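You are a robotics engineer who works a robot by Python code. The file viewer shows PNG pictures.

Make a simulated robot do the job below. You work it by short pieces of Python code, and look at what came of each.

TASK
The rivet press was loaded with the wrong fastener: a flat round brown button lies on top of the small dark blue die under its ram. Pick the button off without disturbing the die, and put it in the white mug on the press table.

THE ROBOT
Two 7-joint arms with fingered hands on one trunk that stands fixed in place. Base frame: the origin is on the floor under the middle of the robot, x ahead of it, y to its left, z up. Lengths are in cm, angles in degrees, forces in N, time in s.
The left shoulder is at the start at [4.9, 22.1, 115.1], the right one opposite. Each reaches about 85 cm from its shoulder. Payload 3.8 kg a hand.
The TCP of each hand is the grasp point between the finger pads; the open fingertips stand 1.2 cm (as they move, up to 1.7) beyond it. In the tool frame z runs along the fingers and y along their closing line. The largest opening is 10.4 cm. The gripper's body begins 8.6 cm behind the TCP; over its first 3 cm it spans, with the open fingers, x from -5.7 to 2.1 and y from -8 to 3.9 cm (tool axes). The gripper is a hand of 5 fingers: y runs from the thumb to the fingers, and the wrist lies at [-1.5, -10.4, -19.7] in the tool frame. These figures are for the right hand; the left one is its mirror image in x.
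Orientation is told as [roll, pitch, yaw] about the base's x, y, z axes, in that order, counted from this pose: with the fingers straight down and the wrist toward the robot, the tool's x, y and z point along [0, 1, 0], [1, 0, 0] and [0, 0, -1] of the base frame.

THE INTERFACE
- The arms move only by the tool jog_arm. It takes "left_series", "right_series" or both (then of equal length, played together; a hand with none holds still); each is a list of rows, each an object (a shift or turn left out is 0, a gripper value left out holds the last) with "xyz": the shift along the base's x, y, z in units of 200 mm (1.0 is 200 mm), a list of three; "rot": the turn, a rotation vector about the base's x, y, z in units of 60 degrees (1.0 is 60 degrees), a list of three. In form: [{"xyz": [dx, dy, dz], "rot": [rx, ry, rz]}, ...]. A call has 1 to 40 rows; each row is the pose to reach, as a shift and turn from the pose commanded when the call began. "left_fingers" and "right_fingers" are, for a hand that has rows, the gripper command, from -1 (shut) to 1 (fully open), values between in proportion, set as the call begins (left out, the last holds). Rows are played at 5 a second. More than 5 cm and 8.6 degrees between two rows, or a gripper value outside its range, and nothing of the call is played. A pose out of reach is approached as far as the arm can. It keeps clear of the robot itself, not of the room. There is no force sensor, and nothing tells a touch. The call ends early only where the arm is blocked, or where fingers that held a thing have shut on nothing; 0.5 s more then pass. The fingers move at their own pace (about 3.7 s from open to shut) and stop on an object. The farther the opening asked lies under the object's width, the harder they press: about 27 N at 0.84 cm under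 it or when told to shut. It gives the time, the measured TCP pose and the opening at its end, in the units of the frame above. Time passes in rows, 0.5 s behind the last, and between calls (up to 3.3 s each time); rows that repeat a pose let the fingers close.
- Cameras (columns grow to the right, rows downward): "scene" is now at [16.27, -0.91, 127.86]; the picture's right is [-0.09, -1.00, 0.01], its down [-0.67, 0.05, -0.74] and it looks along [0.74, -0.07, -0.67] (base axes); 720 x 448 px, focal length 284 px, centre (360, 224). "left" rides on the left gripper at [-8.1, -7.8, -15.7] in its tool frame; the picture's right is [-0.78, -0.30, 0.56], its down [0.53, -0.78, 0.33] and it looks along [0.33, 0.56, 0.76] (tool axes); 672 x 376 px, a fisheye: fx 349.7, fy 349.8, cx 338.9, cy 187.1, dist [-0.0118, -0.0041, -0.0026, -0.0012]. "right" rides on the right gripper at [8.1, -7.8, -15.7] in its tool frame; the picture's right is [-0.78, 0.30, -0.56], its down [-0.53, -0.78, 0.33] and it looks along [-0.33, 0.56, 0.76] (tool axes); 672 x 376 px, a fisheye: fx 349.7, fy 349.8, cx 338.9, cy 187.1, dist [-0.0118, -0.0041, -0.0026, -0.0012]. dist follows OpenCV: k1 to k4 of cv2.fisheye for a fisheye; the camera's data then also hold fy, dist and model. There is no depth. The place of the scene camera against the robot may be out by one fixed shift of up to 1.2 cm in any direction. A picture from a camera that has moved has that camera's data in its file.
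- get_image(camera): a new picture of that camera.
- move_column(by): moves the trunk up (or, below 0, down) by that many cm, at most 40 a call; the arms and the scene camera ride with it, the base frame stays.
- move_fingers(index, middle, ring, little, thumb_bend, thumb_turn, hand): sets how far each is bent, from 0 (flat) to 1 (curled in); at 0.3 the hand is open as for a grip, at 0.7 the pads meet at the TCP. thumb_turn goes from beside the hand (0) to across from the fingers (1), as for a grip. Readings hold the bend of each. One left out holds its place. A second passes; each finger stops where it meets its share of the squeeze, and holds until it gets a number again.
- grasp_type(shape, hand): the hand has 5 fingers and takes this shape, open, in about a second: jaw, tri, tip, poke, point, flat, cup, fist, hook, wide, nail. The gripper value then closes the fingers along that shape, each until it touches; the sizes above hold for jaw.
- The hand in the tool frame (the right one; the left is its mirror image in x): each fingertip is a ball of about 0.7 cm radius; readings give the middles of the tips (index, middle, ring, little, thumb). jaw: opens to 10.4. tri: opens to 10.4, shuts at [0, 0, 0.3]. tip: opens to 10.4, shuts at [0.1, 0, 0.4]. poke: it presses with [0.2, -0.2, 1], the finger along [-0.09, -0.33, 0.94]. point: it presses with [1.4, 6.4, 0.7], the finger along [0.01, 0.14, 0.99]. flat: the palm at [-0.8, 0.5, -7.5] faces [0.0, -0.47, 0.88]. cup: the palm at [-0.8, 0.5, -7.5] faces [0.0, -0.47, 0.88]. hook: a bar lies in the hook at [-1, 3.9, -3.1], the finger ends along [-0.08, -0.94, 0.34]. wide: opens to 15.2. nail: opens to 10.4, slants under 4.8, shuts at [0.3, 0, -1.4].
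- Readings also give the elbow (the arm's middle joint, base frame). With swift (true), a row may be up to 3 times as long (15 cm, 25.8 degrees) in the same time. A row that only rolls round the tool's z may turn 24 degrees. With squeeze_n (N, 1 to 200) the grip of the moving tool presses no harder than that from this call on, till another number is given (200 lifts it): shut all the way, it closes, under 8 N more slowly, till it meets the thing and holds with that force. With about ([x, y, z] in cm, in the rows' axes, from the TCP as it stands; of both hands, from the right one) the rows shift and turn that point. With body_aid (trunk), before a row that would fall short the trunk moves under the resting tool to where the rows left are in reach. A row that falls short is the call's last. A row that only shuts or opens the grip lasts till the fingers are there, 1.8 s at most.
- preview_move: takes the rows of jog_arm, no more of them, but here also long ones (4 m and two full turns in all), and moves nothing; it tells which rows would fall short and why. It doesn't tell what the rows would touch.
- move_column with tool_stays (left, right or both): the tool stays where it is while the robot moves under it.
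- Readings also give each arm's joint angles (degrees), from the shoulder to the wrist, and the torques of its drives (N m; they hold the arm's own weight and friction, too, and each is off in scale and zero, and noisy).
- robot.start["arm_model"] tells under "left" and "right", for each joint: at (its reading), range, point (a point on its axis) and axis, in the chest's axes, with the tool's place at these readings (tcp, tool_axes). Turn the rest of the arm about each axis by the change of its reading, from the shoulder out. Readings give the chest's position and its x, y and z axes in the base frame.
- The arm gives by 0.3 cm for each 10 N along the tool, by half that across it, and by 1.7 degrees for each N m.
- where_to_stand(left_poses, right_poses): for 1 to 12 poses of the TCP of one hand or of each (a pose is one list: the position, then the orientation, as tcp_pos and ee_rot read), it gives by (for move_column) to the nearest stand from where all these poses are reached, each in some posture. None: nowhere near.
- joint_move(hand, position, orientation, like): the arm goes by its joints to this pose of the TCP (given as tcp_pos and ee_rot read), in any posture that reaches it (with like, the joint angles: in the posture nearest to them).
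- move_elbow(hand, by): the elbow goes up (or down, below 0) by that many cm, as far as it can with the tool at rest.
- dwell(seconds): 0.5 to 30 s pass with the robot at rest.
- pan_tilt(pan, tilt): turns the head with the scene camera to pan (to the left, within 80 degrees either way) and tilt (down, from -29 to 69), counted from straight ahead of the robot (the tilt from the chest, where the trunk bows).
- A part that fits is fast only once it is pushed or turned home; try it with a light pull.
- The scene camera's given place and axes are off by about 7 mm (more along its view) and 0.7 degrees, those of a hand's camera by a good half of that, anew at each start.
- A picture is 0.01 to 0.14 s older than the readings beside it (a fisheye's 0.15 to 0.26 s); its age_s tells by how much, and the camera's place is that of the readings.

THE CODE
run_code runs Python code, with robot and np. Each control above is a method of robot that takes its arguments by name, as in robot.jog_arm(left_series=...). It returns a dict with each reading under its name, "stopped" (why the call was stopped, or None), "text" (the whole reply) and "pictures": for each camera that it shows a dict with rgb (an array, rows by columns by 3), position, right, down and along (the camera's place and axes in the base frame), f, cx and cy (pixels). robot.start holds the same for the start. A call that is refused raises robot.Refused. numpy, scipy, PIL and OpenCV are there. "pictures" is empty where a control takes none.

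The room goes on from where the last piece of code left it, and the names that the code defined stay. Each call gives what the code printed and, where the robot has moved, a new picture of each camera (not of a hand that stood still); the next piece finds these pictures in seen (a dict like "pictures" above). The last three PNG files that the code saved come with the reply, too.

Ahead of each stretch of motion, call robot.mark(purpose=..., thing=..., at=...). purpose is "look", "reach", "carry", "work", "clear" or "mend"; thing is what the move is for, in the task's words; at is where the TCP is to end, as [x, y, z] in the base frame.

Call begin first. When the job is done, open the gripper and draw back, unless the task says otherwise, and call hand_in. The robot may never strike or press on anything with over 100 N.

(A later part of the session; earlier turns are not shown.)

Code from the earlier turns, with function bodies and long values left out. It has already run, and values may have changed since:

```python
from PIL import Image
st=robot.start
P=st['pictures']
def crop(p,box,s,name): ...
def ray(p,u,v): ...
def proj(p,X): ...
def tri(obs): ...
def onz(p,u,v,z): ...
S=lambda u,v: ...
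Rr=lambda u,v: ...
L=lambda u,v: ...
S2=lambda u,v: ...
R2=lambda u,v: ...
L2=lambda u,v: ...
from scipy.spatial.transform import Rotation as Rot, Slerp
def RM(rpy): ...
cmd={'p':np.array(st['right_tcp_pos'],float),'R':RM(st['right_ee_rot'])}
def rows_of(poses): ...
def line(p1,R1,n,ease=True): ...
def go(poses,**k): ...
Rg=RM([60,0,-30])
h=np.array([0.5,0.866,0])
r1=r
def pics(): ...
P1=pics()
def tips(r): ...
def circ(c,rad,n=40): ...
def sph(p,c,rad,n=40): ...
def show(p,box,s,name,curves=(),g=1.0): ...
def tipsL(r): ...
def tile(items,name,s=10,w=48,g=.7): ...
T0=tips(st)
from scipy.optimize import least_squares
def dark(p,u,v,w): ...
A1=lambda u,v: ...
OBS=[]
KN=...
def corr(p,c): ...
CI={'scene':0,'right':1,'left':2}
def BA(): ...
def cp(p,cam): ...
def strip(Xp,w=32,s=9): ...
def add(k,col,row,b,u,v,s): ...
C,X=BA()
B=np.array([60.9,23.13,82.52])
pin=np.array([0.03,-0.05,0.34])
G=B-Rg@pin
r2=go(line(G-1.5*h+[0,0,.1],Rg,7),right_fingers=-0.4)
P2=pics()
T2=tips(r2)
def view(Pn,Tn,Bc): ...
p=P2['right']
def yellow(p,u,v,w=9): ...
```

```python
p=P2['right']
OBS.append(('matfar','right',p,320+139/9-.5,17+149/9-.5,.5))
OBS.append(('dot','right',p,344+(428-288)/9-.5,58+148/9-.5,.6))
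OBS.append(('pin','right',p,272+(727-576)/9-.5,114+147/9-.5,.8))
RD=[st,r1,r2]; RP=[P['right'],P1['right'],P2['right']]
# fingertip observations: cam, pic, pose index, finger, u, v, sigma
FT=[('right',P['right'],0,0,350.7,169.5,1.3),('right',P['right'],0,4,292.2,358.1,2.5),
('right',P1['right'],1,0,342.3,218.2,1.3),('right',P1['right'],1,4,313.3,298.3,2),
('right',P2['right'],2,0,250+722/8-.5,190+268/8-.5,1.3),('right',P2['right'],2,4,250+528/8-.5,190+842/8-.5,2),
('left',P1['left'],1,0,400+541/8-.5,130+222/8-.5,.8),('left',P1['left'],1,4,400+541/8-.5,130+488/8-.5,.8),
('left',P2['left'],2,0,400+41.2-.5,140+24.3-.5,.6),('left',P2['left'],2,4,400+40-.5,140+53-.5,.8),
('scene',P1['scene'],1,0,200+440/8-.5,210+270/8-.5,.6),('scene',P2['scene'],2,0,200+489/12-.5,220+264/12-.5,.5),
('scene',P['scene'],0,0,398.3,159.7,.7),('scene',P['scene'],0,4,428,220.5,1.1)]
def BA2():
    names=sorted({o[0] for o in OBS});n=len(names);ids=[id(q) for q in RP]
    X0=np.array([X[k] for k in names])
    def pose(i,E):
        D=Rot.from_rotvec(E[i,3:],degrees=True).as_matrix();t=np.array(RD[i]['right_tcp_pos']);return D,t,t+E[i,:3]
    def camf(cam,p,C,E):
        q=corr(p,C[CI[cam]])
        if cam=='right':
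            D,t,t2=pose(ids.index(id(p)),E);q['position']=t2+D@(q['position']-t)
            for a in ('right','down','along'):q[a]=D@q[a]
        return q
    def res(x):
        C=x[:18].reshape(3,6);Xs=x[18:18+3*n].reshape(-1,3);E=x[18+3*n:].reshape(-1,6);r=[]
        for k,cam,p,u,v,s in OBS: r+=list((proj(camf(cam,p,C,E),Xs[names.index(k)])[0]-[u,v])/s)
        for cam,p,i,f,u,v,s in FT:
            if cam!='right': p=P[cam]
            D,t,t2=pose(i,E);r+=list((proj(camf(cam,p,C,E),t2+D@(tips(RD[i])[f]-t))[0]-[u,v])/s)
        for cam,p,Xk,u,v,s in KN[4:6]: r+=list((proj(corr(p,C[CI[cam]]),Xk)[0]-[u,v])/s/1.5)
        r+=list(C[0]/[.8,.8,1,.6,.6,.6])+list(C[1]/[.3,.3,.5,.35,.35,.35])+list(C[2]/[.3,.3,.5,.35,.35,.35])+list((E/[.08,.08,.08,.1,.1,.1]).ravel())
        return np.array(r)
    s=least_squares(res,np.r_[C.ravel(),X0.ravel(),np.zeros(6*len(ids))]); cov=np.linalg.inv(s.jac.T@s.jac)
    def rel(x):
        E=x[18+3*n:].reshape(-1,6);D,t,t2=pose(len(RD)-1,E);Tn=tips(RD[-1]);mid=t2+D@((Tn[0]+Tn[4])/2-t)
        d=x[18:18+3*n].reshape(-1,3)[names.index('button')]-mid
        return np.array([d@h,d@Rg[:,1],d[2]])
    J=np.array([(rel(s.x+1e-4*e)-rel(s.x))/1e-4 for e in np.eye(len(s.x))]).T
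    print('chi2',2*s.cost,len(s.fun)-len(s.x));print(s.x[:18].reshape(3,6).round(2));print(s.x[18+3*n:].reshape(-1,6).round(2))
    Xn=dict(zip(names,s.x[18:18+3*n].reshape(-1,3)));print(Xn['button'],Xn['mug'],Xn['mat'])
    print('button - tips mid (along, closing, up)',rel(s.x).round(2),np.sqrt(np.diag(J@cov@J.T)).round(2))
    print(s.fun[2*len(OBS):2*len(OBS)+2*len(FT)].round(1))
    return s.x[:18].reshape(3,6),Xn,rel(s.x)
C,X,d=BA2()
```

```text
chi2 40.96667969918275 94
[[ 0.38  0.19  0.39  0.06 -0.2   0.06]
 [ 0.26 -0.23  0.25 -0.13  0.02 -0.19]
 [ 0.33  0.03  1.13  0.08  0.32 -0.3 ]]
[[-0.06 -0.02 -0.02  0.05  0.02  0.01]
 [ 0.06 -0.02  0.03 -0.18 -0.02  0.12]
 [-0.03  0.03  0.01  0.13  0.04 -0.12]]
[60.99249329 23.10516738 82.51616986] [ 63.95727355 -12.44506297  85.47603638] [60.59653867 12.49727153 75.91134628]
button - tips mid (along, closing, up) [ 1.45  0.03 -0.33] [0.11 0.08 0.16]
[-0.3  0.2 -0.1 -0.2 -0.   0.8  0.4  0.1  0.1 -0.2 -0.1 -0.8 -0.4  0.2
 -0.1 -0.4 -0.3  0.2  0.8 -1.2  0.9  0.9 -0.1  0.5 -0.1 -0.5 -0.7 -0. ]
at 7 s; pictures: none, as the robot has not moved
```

```python
tgt=cmd['p']+1.43*h+0.03*Rg[:,1]+[0,0,-0.32]
r3=go(line(tgt,Rg,4))
for k in ('stopped','right_tcp_pos','right_ee_rot','right_width','right_fingertips','chest position'):print(k,r3[k])
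print(cmd['p'])
P3=pics();T3=tips(r3);print(T3[[0,4]].round(2),T3[[0,4]].mean(0))
view(P3,T3,X['button'])
```

```text
stopped None
right_tcp_pos [60.76, 22.76, 82.62]
right_ee_rot [60.0, 0.1, -29.9]
right_width 2.93
right_fingertips [[-0.05, 2.2, 0.47], [-0.86, -0.31, -4.7], [-2.55, -0.71, -5.47], [-3.67, -0.83, -6.25], [0.0, -2.35, 0.26]]
chest position [0.93, 0.01, 115.6]
[60.77955771 22.76138962 82.44401924]
[[62.86 21.99 82.34]
 [58.83 24.13 82.49]] [60.84601447 23.06075336 82.41598058]
at 8 s; pictures: scene, right, a.png, b.png, c.png
```

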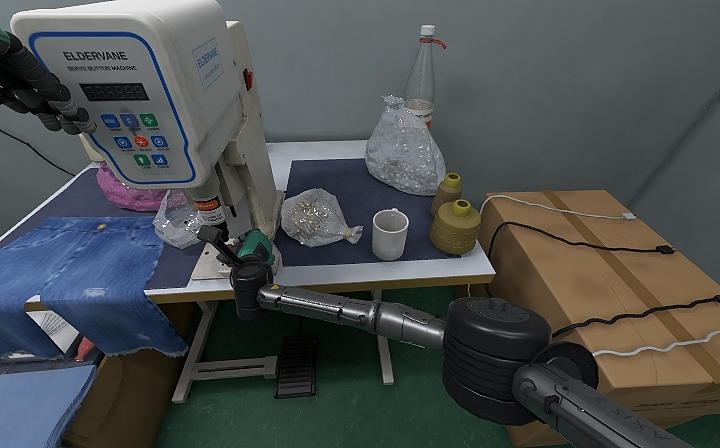

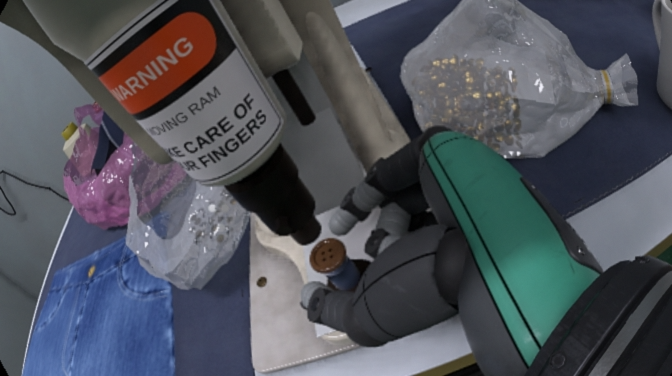

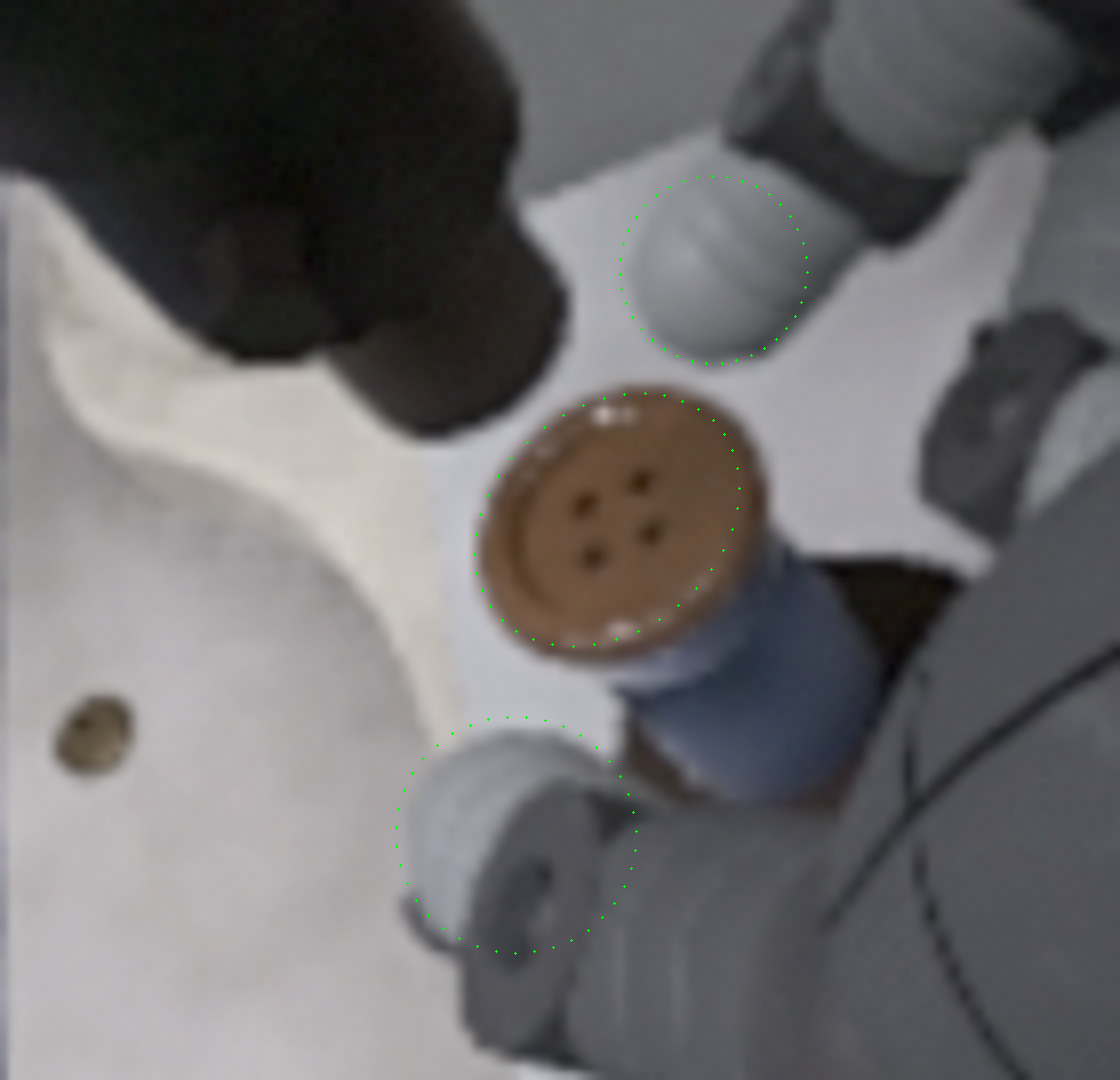

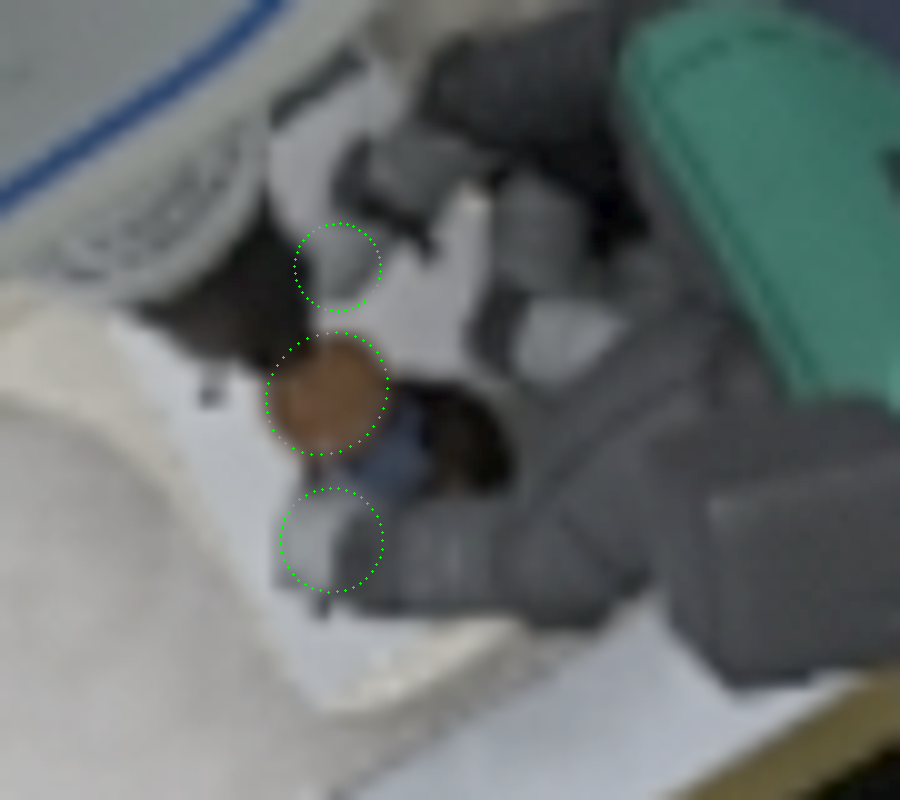

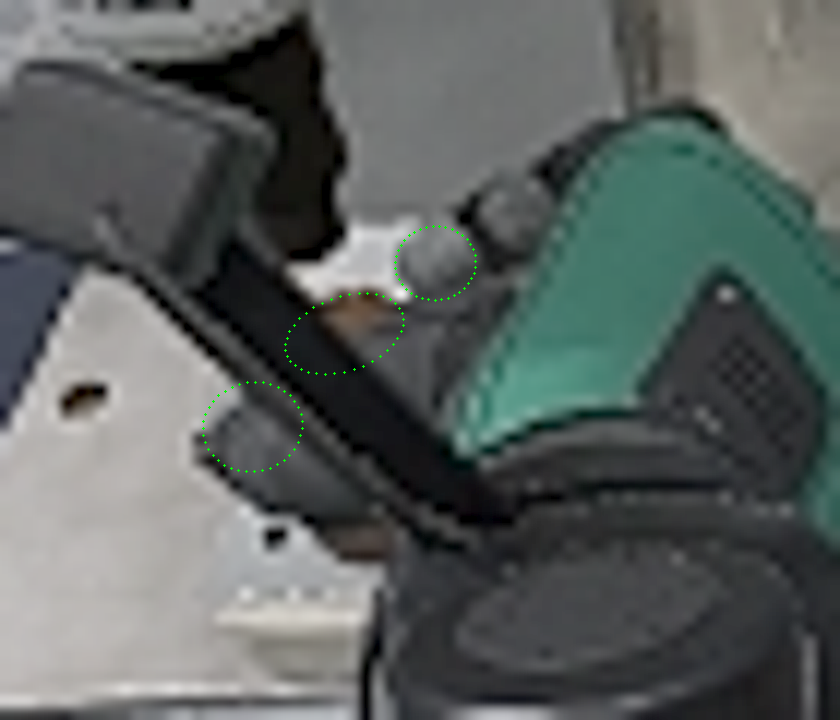

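```python
r4=go([(cmd['p'],Rg)]*2,right_fingers=-1,squeeze_n=5)
print(r4['text'])
P4=pics();T4=tips(r4);print(T4[[0,4]].round(2),T4[[0,4]].mean(0))
view(P4,T4,X['button'])
```

```text
time: 9.5
left_tcp_pos: [42.53, 25.75, 115.07]
left_ee_rot: [-0.1, 0.0, 0.0]
left_width: 10.38
left_shape: jaw
left_bend: [0.3, 0.3, 0.3, 0.3, 0.3, 0.97]
left_fingertips: [[-0.66, 5.8, 0.38], [1.16, 5.87, 0.45], [2.85, 5.92, 0.02], [4.29, 5.67, -1.83], [0.06, -5.94, 0.2]]
left_joint angles: [71.1, 57.1, -18.9, 125.2, 70.9, -115.1, 43.9]
left_joint torques: [10.74, 3.5, 5.31, -0.66, -0.57, 0.45, -0.01]
left_elbow: [20.95, 45.82, 110.35]
right_tcp_pos: [60.75, 22.73, 82.63]
right_ee_rot: [60.0, 0.1, -29.9]
right_width: 1.54
right_shape: tip
right_bend: [0.65, 0.97, 0.98, 0.99, 0.63, 1.0]
right_fingertips: [[0.1, 1.35, 0.44], [-0.84, -0.3, -5.32], [-2.47, -0.69, -5.96], [-3.61, -0.81, -6.57], [-0.03, -1.52, 0.29]]
right_joint angles: [61.9, -6.1, -84.2, 59.9, -12.7, -47.9, 152.5]
right_joint torques: [13.95, -4.47, 4.36, 4.58, -0.83, 0.17, -0.02]
right_elbow: [28.35, -15.97, 98.48]
right joints allow a turn about the tool's z of: [90.0, -50.0]
trunk travel left (down, up): [-22.9, 22.7]
chest position: [0.93, 0.0, 115.6]
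chest axes: [[0.9907, 0.0, -0.1363], [0.0, 1.0, 0.0], [0.1363, 0.0, 0.9907]]
head pan, tilt: [-5.0, 34.1]
[[62.13 22.43 82.49]
 [59.55 23.69 82.46]] [60.84237877 23.06169993 82.47795947]
at 10 s; pictures: scene, right, a.png, b.png, c.png
```

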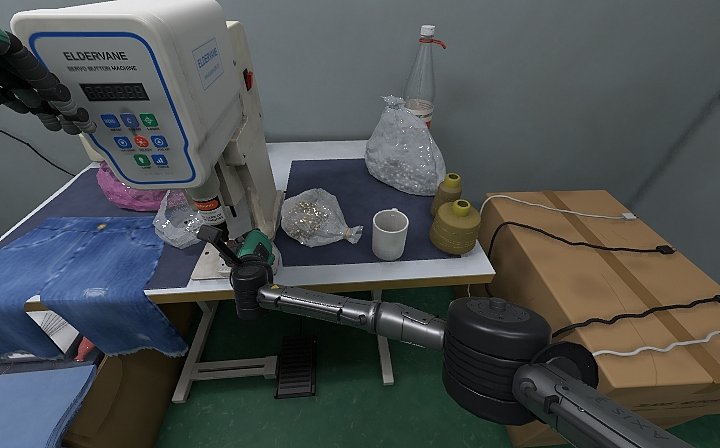

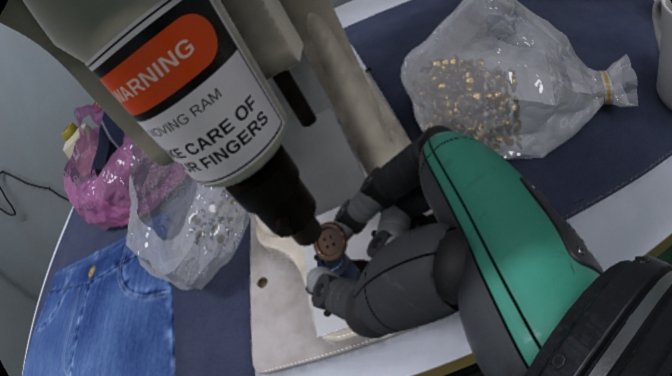

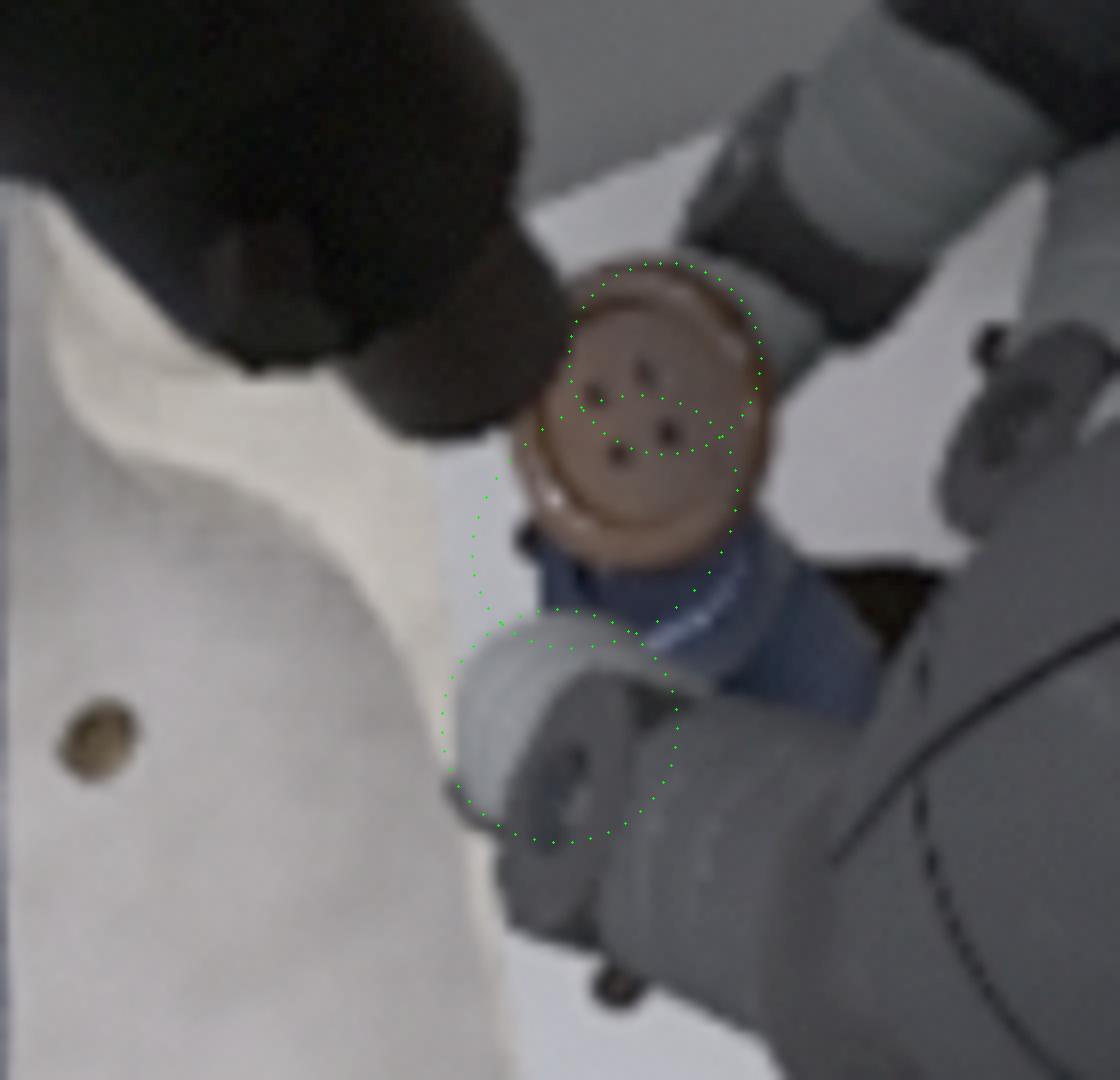

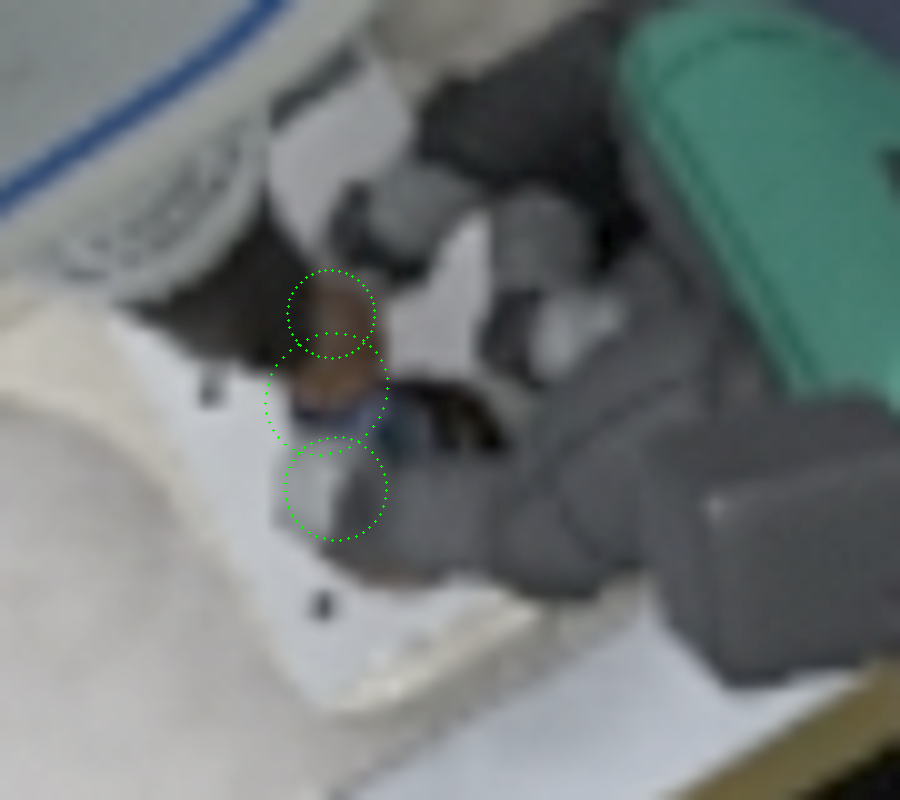

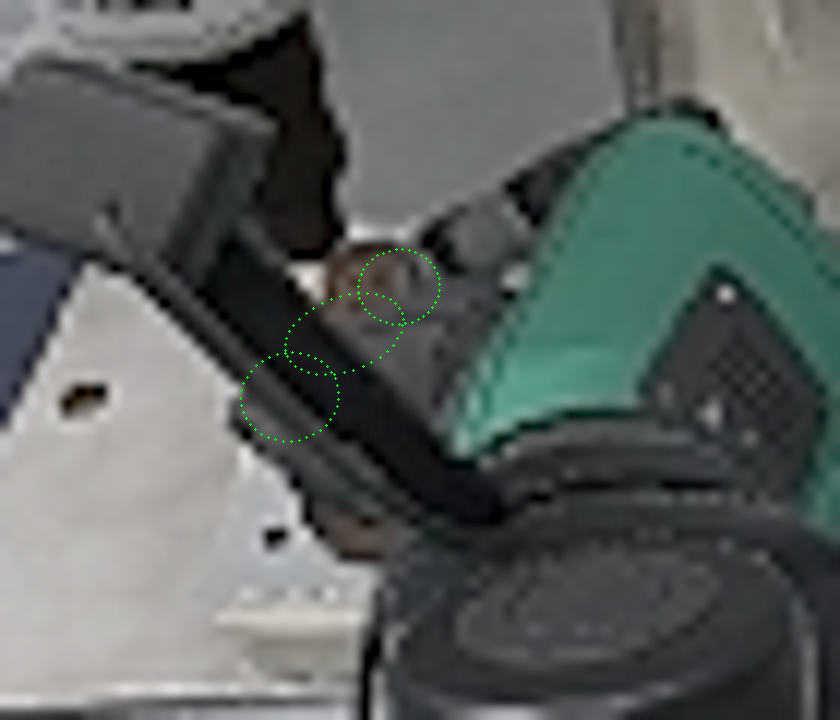

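```python
def avg(cam,n=6):
    ps=[robot.get_image(camera=cam)['pictures'][cam] for _ in range(n)]
    q=dict(ps[0]);q['rgb']=np.mean([a['rgb'] for a in ps],0).round().astype(np.uint8);return q
Q4={c:avg(c) for c in ('right','left','scene')}
def pair(ps,box,s,name,g=.55,curves=None):
    ims=[]
    for i,p in enumerate(ps):
        show(p,box,s,'/tmp/t.bmp',curves[i] if curves else (),g);ims.append(np.array(Image.open('/tmp/t.bmp')))
    Image.fromarray(np.hstack(ims)).save(name)
pair([P3['right'],Q4['right']],(298,205,368,305),10,'a.png')
pair([P3['left'],Q4['left']],(418,156,458,206),17,'b.png')
pair([P3['scene'],Q4['scene']],(212,230,248,270),19,'c.png')
```

```text
at 10 s; pictures: a.png, b.png, c.png
```

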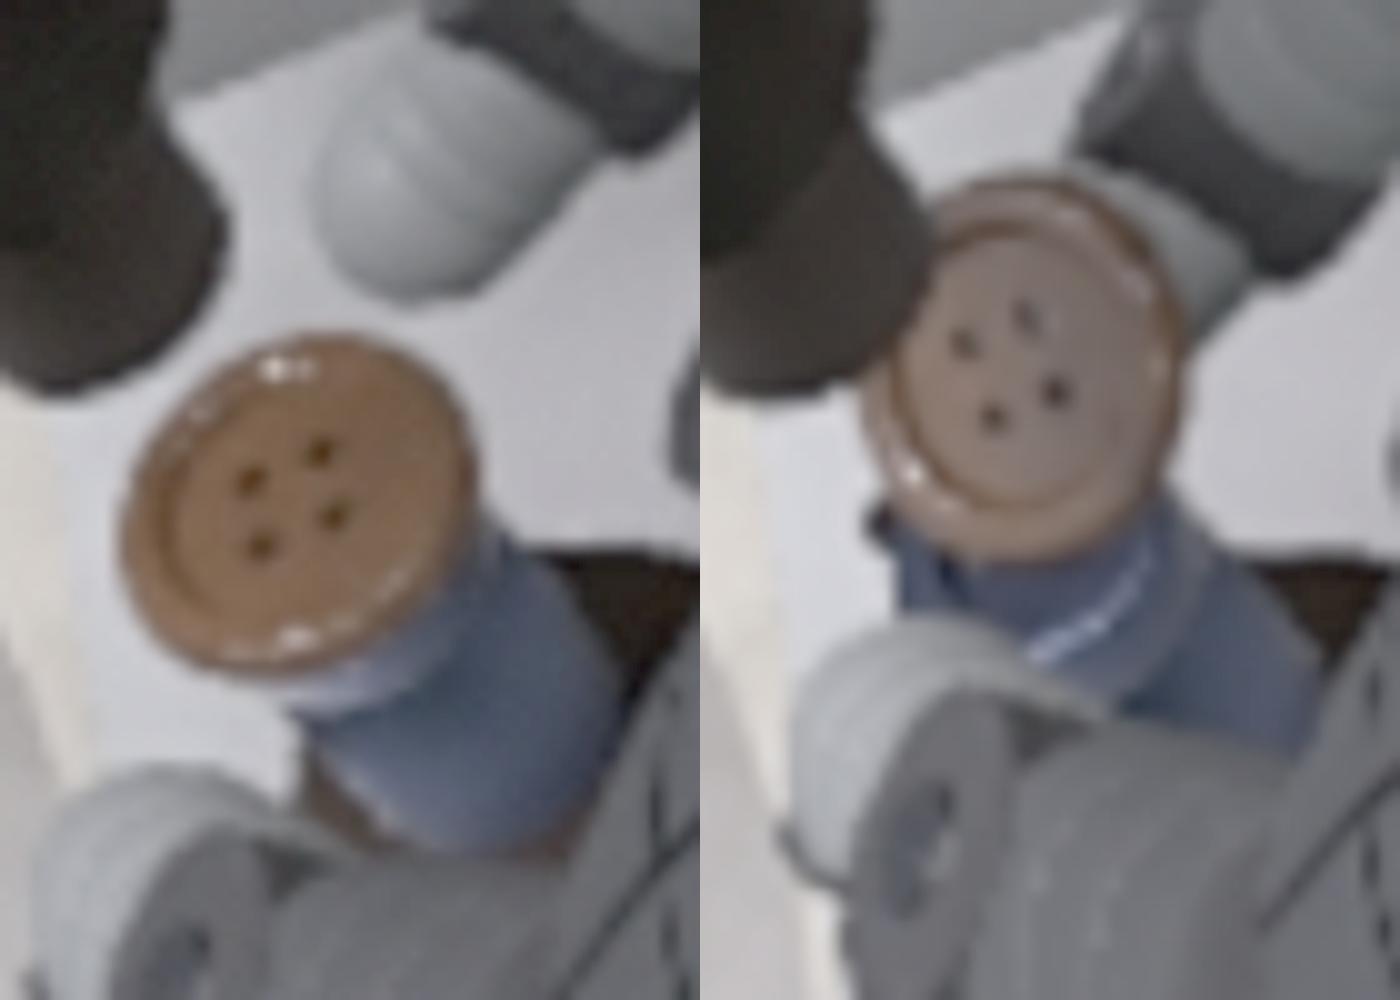

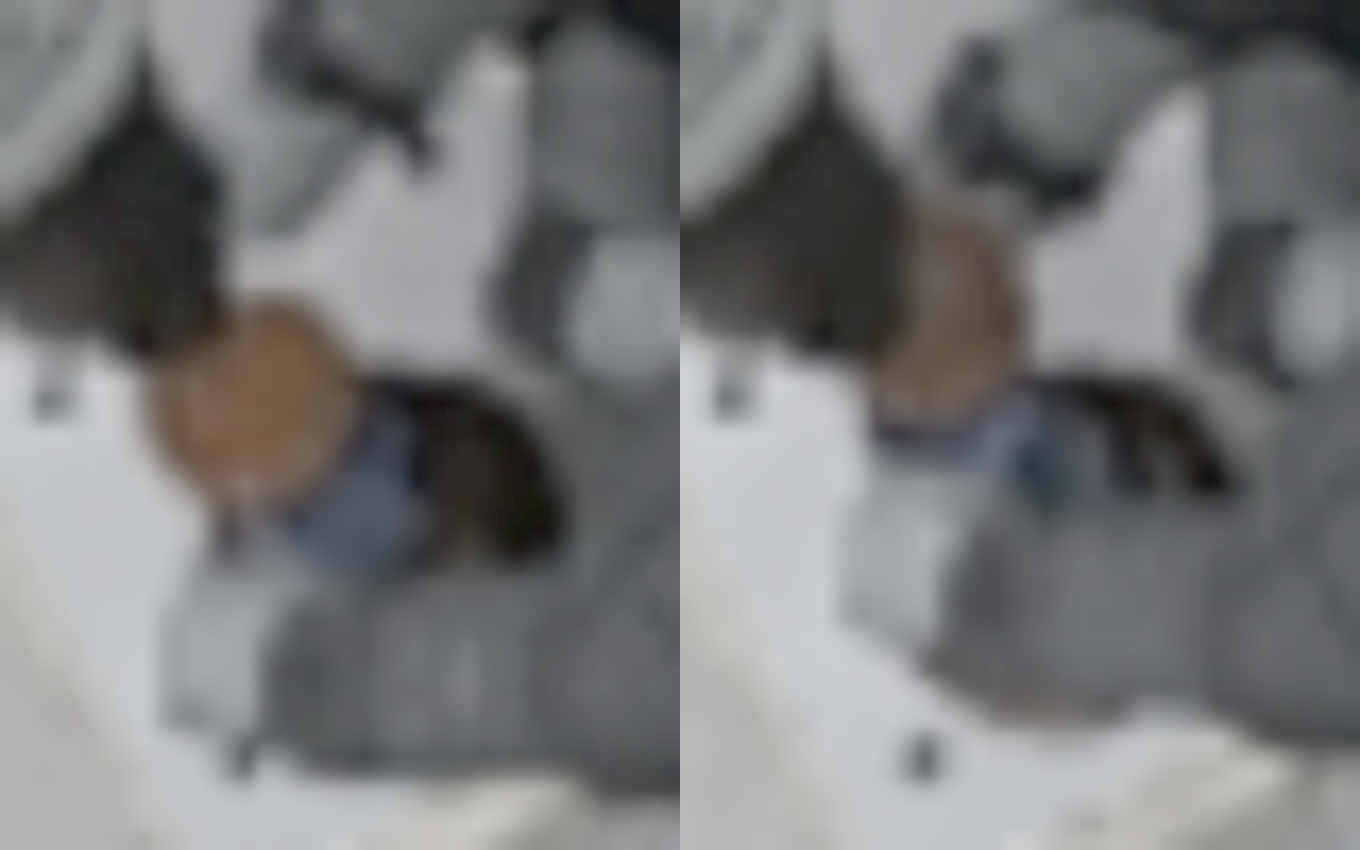

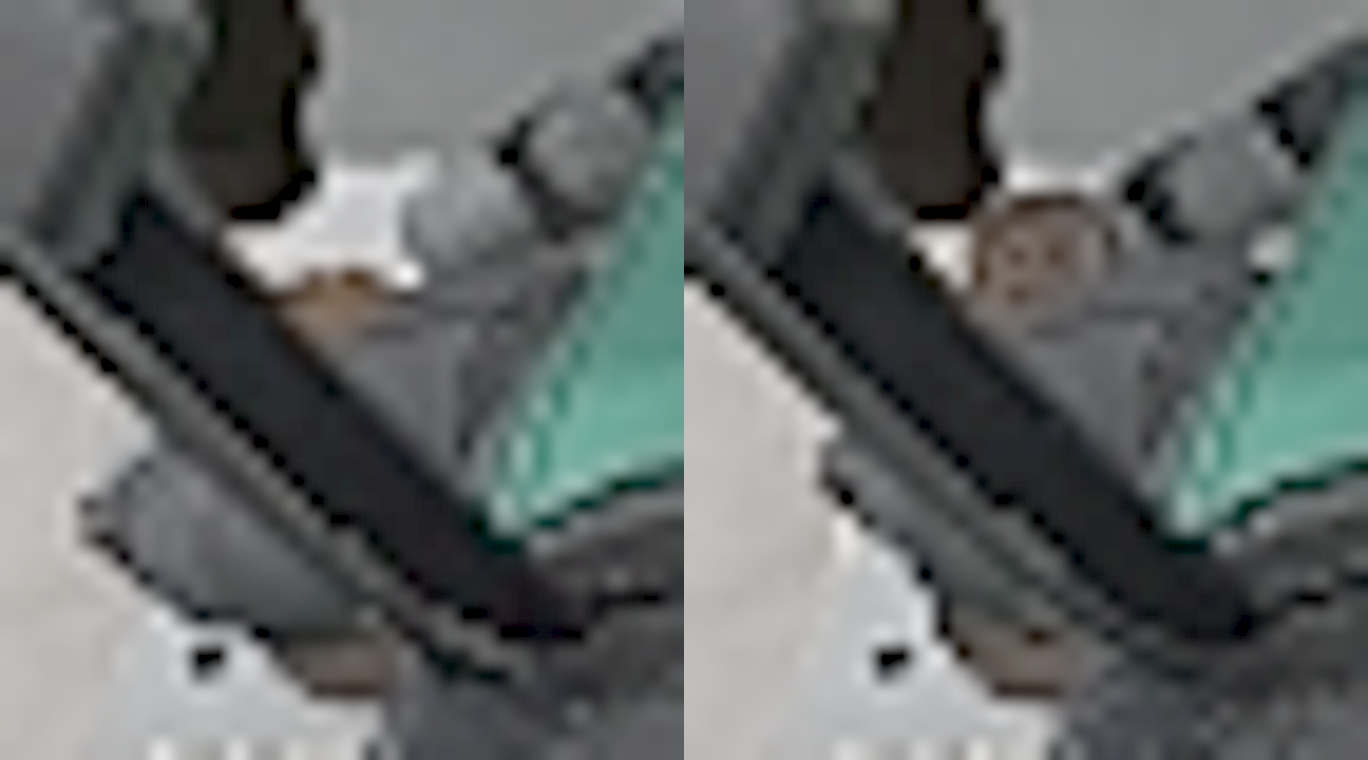

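```python
q3=cp(P3['right'],'right'); q4=dict(q3); q4['rgb']=Q4['right']['rgb']
px=lambda L_:np.array([(298+u/10-.5,205+v/10-.5) for u,v in L_])
# shift of the static scene between the two pictures
b3=dark(P3['right'],261.3,281.4,7.5);b4=dark(Q4['right'],261.8,282,7.5);print(b3,b4)
sh=np.array(b4)-b3
h3=px([(252,481),(321,450),(333,515),(261,546)]); h3=np.array([dark(P3['right'],*a,3) for a in h3])
h4=px([(264,343),(327,317),(355,391),(291,417)]); print(h4,np.array([dark(Q4['right'],*a,3) for a in h4]))
o3=px([(335,330),(410,348),(460,400),(480,470),(462,550),(410,615),(340,662),(250,680),(175,655),(130,600),(117,540),(140,460),(195,395),(260,348)])
o4=px([(320,172),(400,192),(452,250),(485,340),(478,430),(440,505),(380,555),(320,567),(250,550),(195,500),(165,430),(160,380),(240,200)])
Fg=np.stack([Rg[:,1],h,[0,0,1]],1) # closing (to index), along, up
def frame(a,b): return Fg@Rot.from_rotvec([a,b,0],degrees=True).as_matrix()
def ring(c,Fm,r,z,n=60):
    a=np.linspace(0,2*np.pi,n,endpoint=False);return c+np.stack([r*np.cos(a),r*np.sin(a),z+0*a],1)@Fm.T
def sil(p,c,Fm,R,t):
    pts=np.vstack([proj(p,ring(c,Fm,R-t/2+t/2*np.cos(e),t/2*np.sin(e),90)) for e in np.linspace(-1.5,1.5,9)])
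    from scipy.spatial import ConvexHull
    return ConvexHull(pts).equations
def sd_(eq,pts): return (pts@eq[:,:2].T+eq[:,2]).max(1)
def holes(c,Fm,r,z,ph):
    a=np.radians(ph-90*np.arange(4));return c+np.stack([r*np.cos(a),r*np.sin(a),z+0*a],1)@Fm.T
o,dv=ray(q3,*o3.mean(0)); D0=np.linalg.norm(X['button']-o)
def res(x):
    c3=x[:3];c4=x[3:6];a,b,R,t,rh,zh,p3,p4=x[6:]
    return np.r_[sd_(sil(q3,c3,Fg,R,t),o3)/.4,sd_(sil(q3,c4,frame(a,b),R,t),o4-sh)/.4,((proj(q3,holes(c3,Fg,rh,zh,p3))-h3)/.2).ravel(),((proj(q3,holes(c4,frame(a,b),rh,zh,p4))-(h4-sh))/.25).ravel(),(np.linalg.norm(c3-o)-D0)/.01,(t-.3)/.1]
for a0,b0 in ((0,-30),(30,-30),(50,-30),(0,-50),(10,-10)):
    s=least_squares(res,np.r_[X['button'],X['button']+[.4,0,.4],a0,b0,1,.3,.28,0,110,110])
    x=s.x;print(round(2*s.cost,1),'d',((x[3:6]-x[:3])@Fg).round(2),x[6:].round(2),'n',(frame(*x[6:8])[:,2]@Fg).round(2),np.sqrt(np.diag(np.linalg.inv(s.jac.T@s.jac)))[3:8].round(2))
```

```text
(np.float64(261.31166297117517), np.float64(281.3494279379157)) (np.float64(261.6967167965816), np.float64(281.8815910266896))
[[323.9 238.8]
 [330.2 236.2]
 [333.  243.6]
 [326.6 246.2]] [[323.9559532  238.98830007]
 [330.12707182 236.29834254]
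 [333.15545098 243.80188235]
 [326.90769231 246.30897436]]
14.6 d [ 0.59 -0.14  0.54] [-5.430e+00 -3.103e+01  1.080e+00  2.500e-01  3.100e-01  5.000e-02
  7.509e+01  6.835e+01] n [-0.51  0.09  0.85] [0.13 0.05 0.16 1.67 1.52]
14.6 d [ 0.59 -0.14  0.54] [-5.430e+00 -3.103e+01  1.080e+00  2.500e-01  3.100e-01  5.000e-02
  7.509e+01  6.835e+01] n [-0.51  0.09  0.85] [0.13 0.05 0.16 1.67 1.52]
81.3 d [ 0.59 -0.17  0.5 ] [ 6.638e+01 -9.550e+00  1.080e+00  2.700e-01  3.100e-01 -3.000e-02
  7.508e+01  9.066e+01] n [-0.13 -0.91  0.39] [0.14 0.05 0.17 1.69 1.97]
14.6 d [ 0.59 -0.14  0.54] [-5.430e+00 -3.103e+01  1.080e+00  2.500e-01  3.100e-01  5.000e-02
  7.509e+01  6.835e+01] n [-0.51  0.09  0.85] [0.13 0.05 0.16 1.67 1.52]
14.6 d [ 0.59 -0.14  0.54] [-5.430e+00 -3.103e+01  1.080e+00  2.500e-01  3.100e-01  5.000e-02
  7.509e+01  6.835e+01] n [-0.51  0.09  0.85] [0.13 0.05 0.16 1.67 1.52]
at 10 s; pictures: none, as the robot has not moved
```

```python
s=least_squares(res,np.r_[X['button'],X['button']+[.4,0,.4],0,-30,1,.3,.28,0,110,110]);x=s.x
c3=x[:3];c4=x[3:6];F4=frame(*x[6:8]);print(c3,c4)
# die circles: specular rim of top, lower edge of chamfer, foot
def fitc(pts,name,cen=None):
    def rs(y):
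        out=[]
        for u,v in pts:
            o,d=ray(q3,u,v);w=o+d*(c3[2]+y[1]-o[2])/d[2];out.append(np.hypot(*(w-c3)[:2])-y[0])
        return out
    s=least_squares(rs,[.7,-.3]);print(name,s.x.round(2),np.round(s.fun,2));return s.x
a=fitc(px([(335,660),(390,635),(430,590),(452,545),(200,600),(197,560)])-sh,'top rim')
b=fitc(px([(275,700),(330,712),(400,695),(450,650),(490,585),(497,540)]),'chamfer')
c=fitc(px([(340,790),(400,835),(470,850),(550,820),(605,750),(620,690)]),'foot')
e=fitc(px([(5,375),(70,395),(150,365),(205,310),(228,245),(210,185)]),'ram')
for nm,Tn in (('open',T3),('shut',T4)): print(nm,((Tn[[0,4]]-c3)@Fg).round(2))
cv=[ring(c3,Fg,*k) for k in (a,b,c,e)]
pair([q3,q4],(298,205,368,305),10,'a.png',curves=[cv+[sph(q3,T3[0],.66),sph(q3,T3[4],.75)],cv+[sph(q3,T4[0],.66),sph(q3,T4[4],.75),ring(c4,F4,1.05,0)]])
```

```text
[60.94558369 23.01789809 82.45086039] [61.38997595 22.6002054  82.98746645]
top rim [ 0.8  -0.34] [ 0.    0.01 -0.01 -0.01  0.   -0.  ]
chamfer [ 0.87 -0.81] [ 0.    0.01  0.03 -0.02 -0.01 -0.01]
foot [ 0.94 -2.59] [ 0.02 -0.04  0.    0.02 -0.   -0.01]
ram [0.7  2.35] [ 0.    0.01 -0.   -0.   -0.   -0.  ]
open [[ 2.17  0.07 -0.11]
 [-2.38 -0.1   0.04]]
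shut [[ 1.32  0.09  0.04]
 [-1.55 -0.11  0.01]]
at 10 s; pictures: a.png
```

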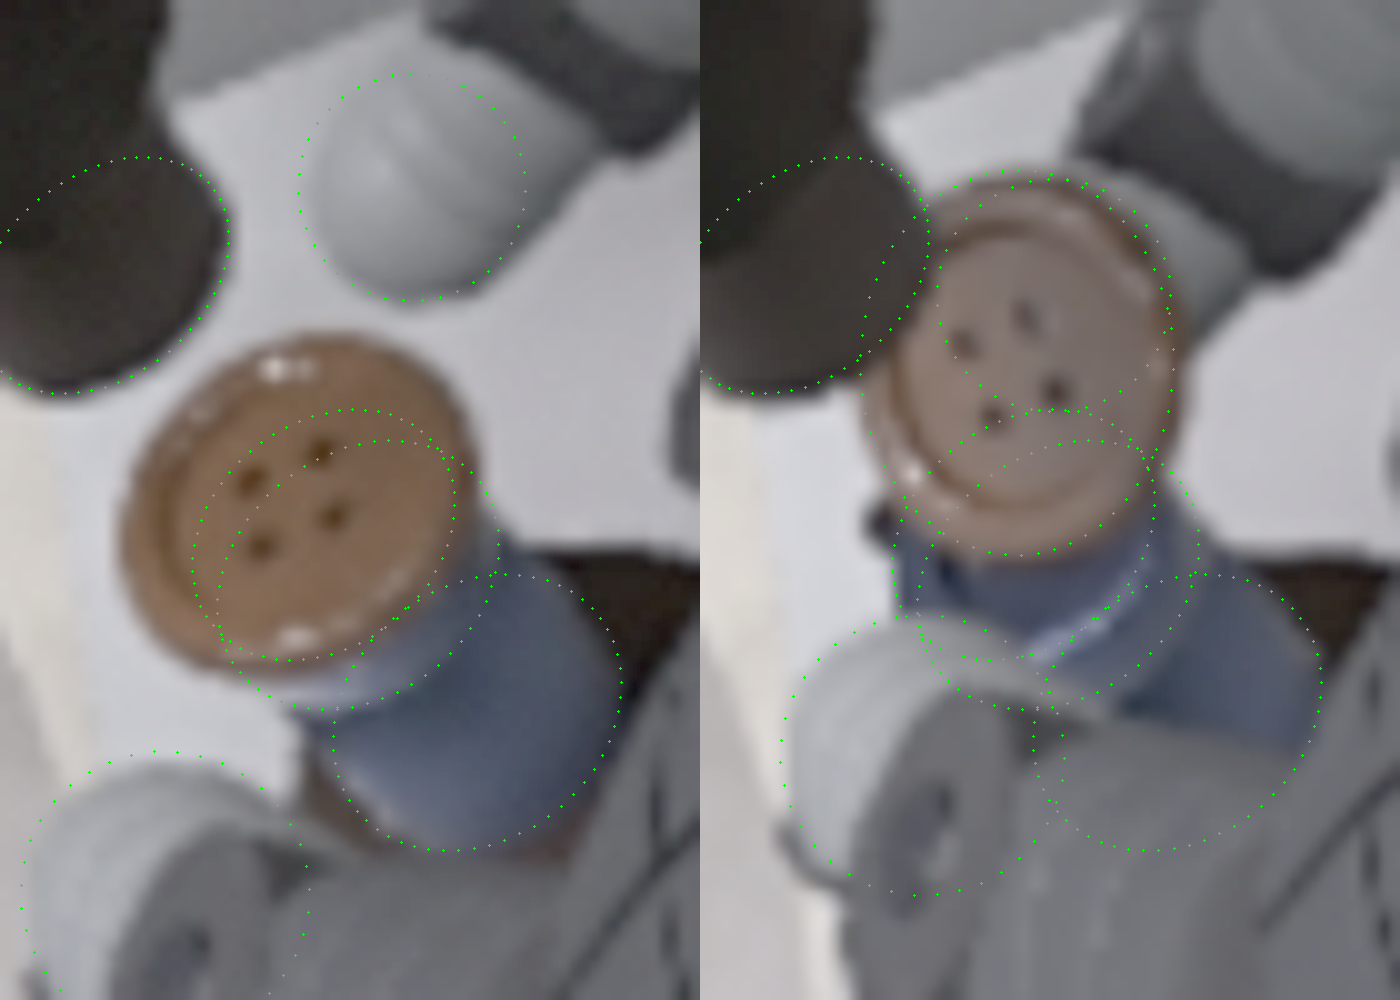

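```python
robot.mark(purpose='mend',thing='brown button',at=np.round(r4['right_tcp_pos'],2).tolist())
def rep(r):
    for k in ('stopped','time','right_tcp_pos','right_ee_rot','right_width','right_shape','right_bend','right_fingertips'):print(k,r[k])
    Tn=tips(r);print('tips rel die',((Tn[[0,4]]-c3)@Fg).round(2),'sep',np.linalg.norm(Tn[0]-Tn[4]).round(2));return Tn
def look(Qp):
    Q={c:avg(c,3) for c in ('right','left','scene')}
    pair([Qp['right'],Q['right']],(293,205,368,305),9,'a.png')
    pair([Qp['left'],Q['left']],(418,156,458,206),14,'b.png')
    pair([Qp['scene'],Q['scene']],(212,230,248,270),14,'c.png')
    return Q
r5=robot.move_fingers(thumb_bend=0.615,thumb_turn=0.96,hand='right')
T5=rep(r5);Q5=look(Q4)
```

```text
stopped None
time 10.5
right_tcp_pos [60.76, 22.75, 82.62]
right_ee_rot [60.0, 0.1, -29.9]
right_width 1.75
right_shape fingers
right_bend [0.65, 0.97, 0.99, 1.0, 0.6, 0.98]
right_fingertips [[0.1, 1.35, 0.44], [-0.84, -0.28, -5.29], [-2.56, -0.72, -6.07], [-3.61, -0.81, -6.57], [0.66, -1.89, 0.2]]
tips rel die [[ 1.32  0.11  0.03]
 [-1.92  0.18  0.64]] sep 3.3
at 11 s; pictures: scene, a.png, b.png, c.png
```

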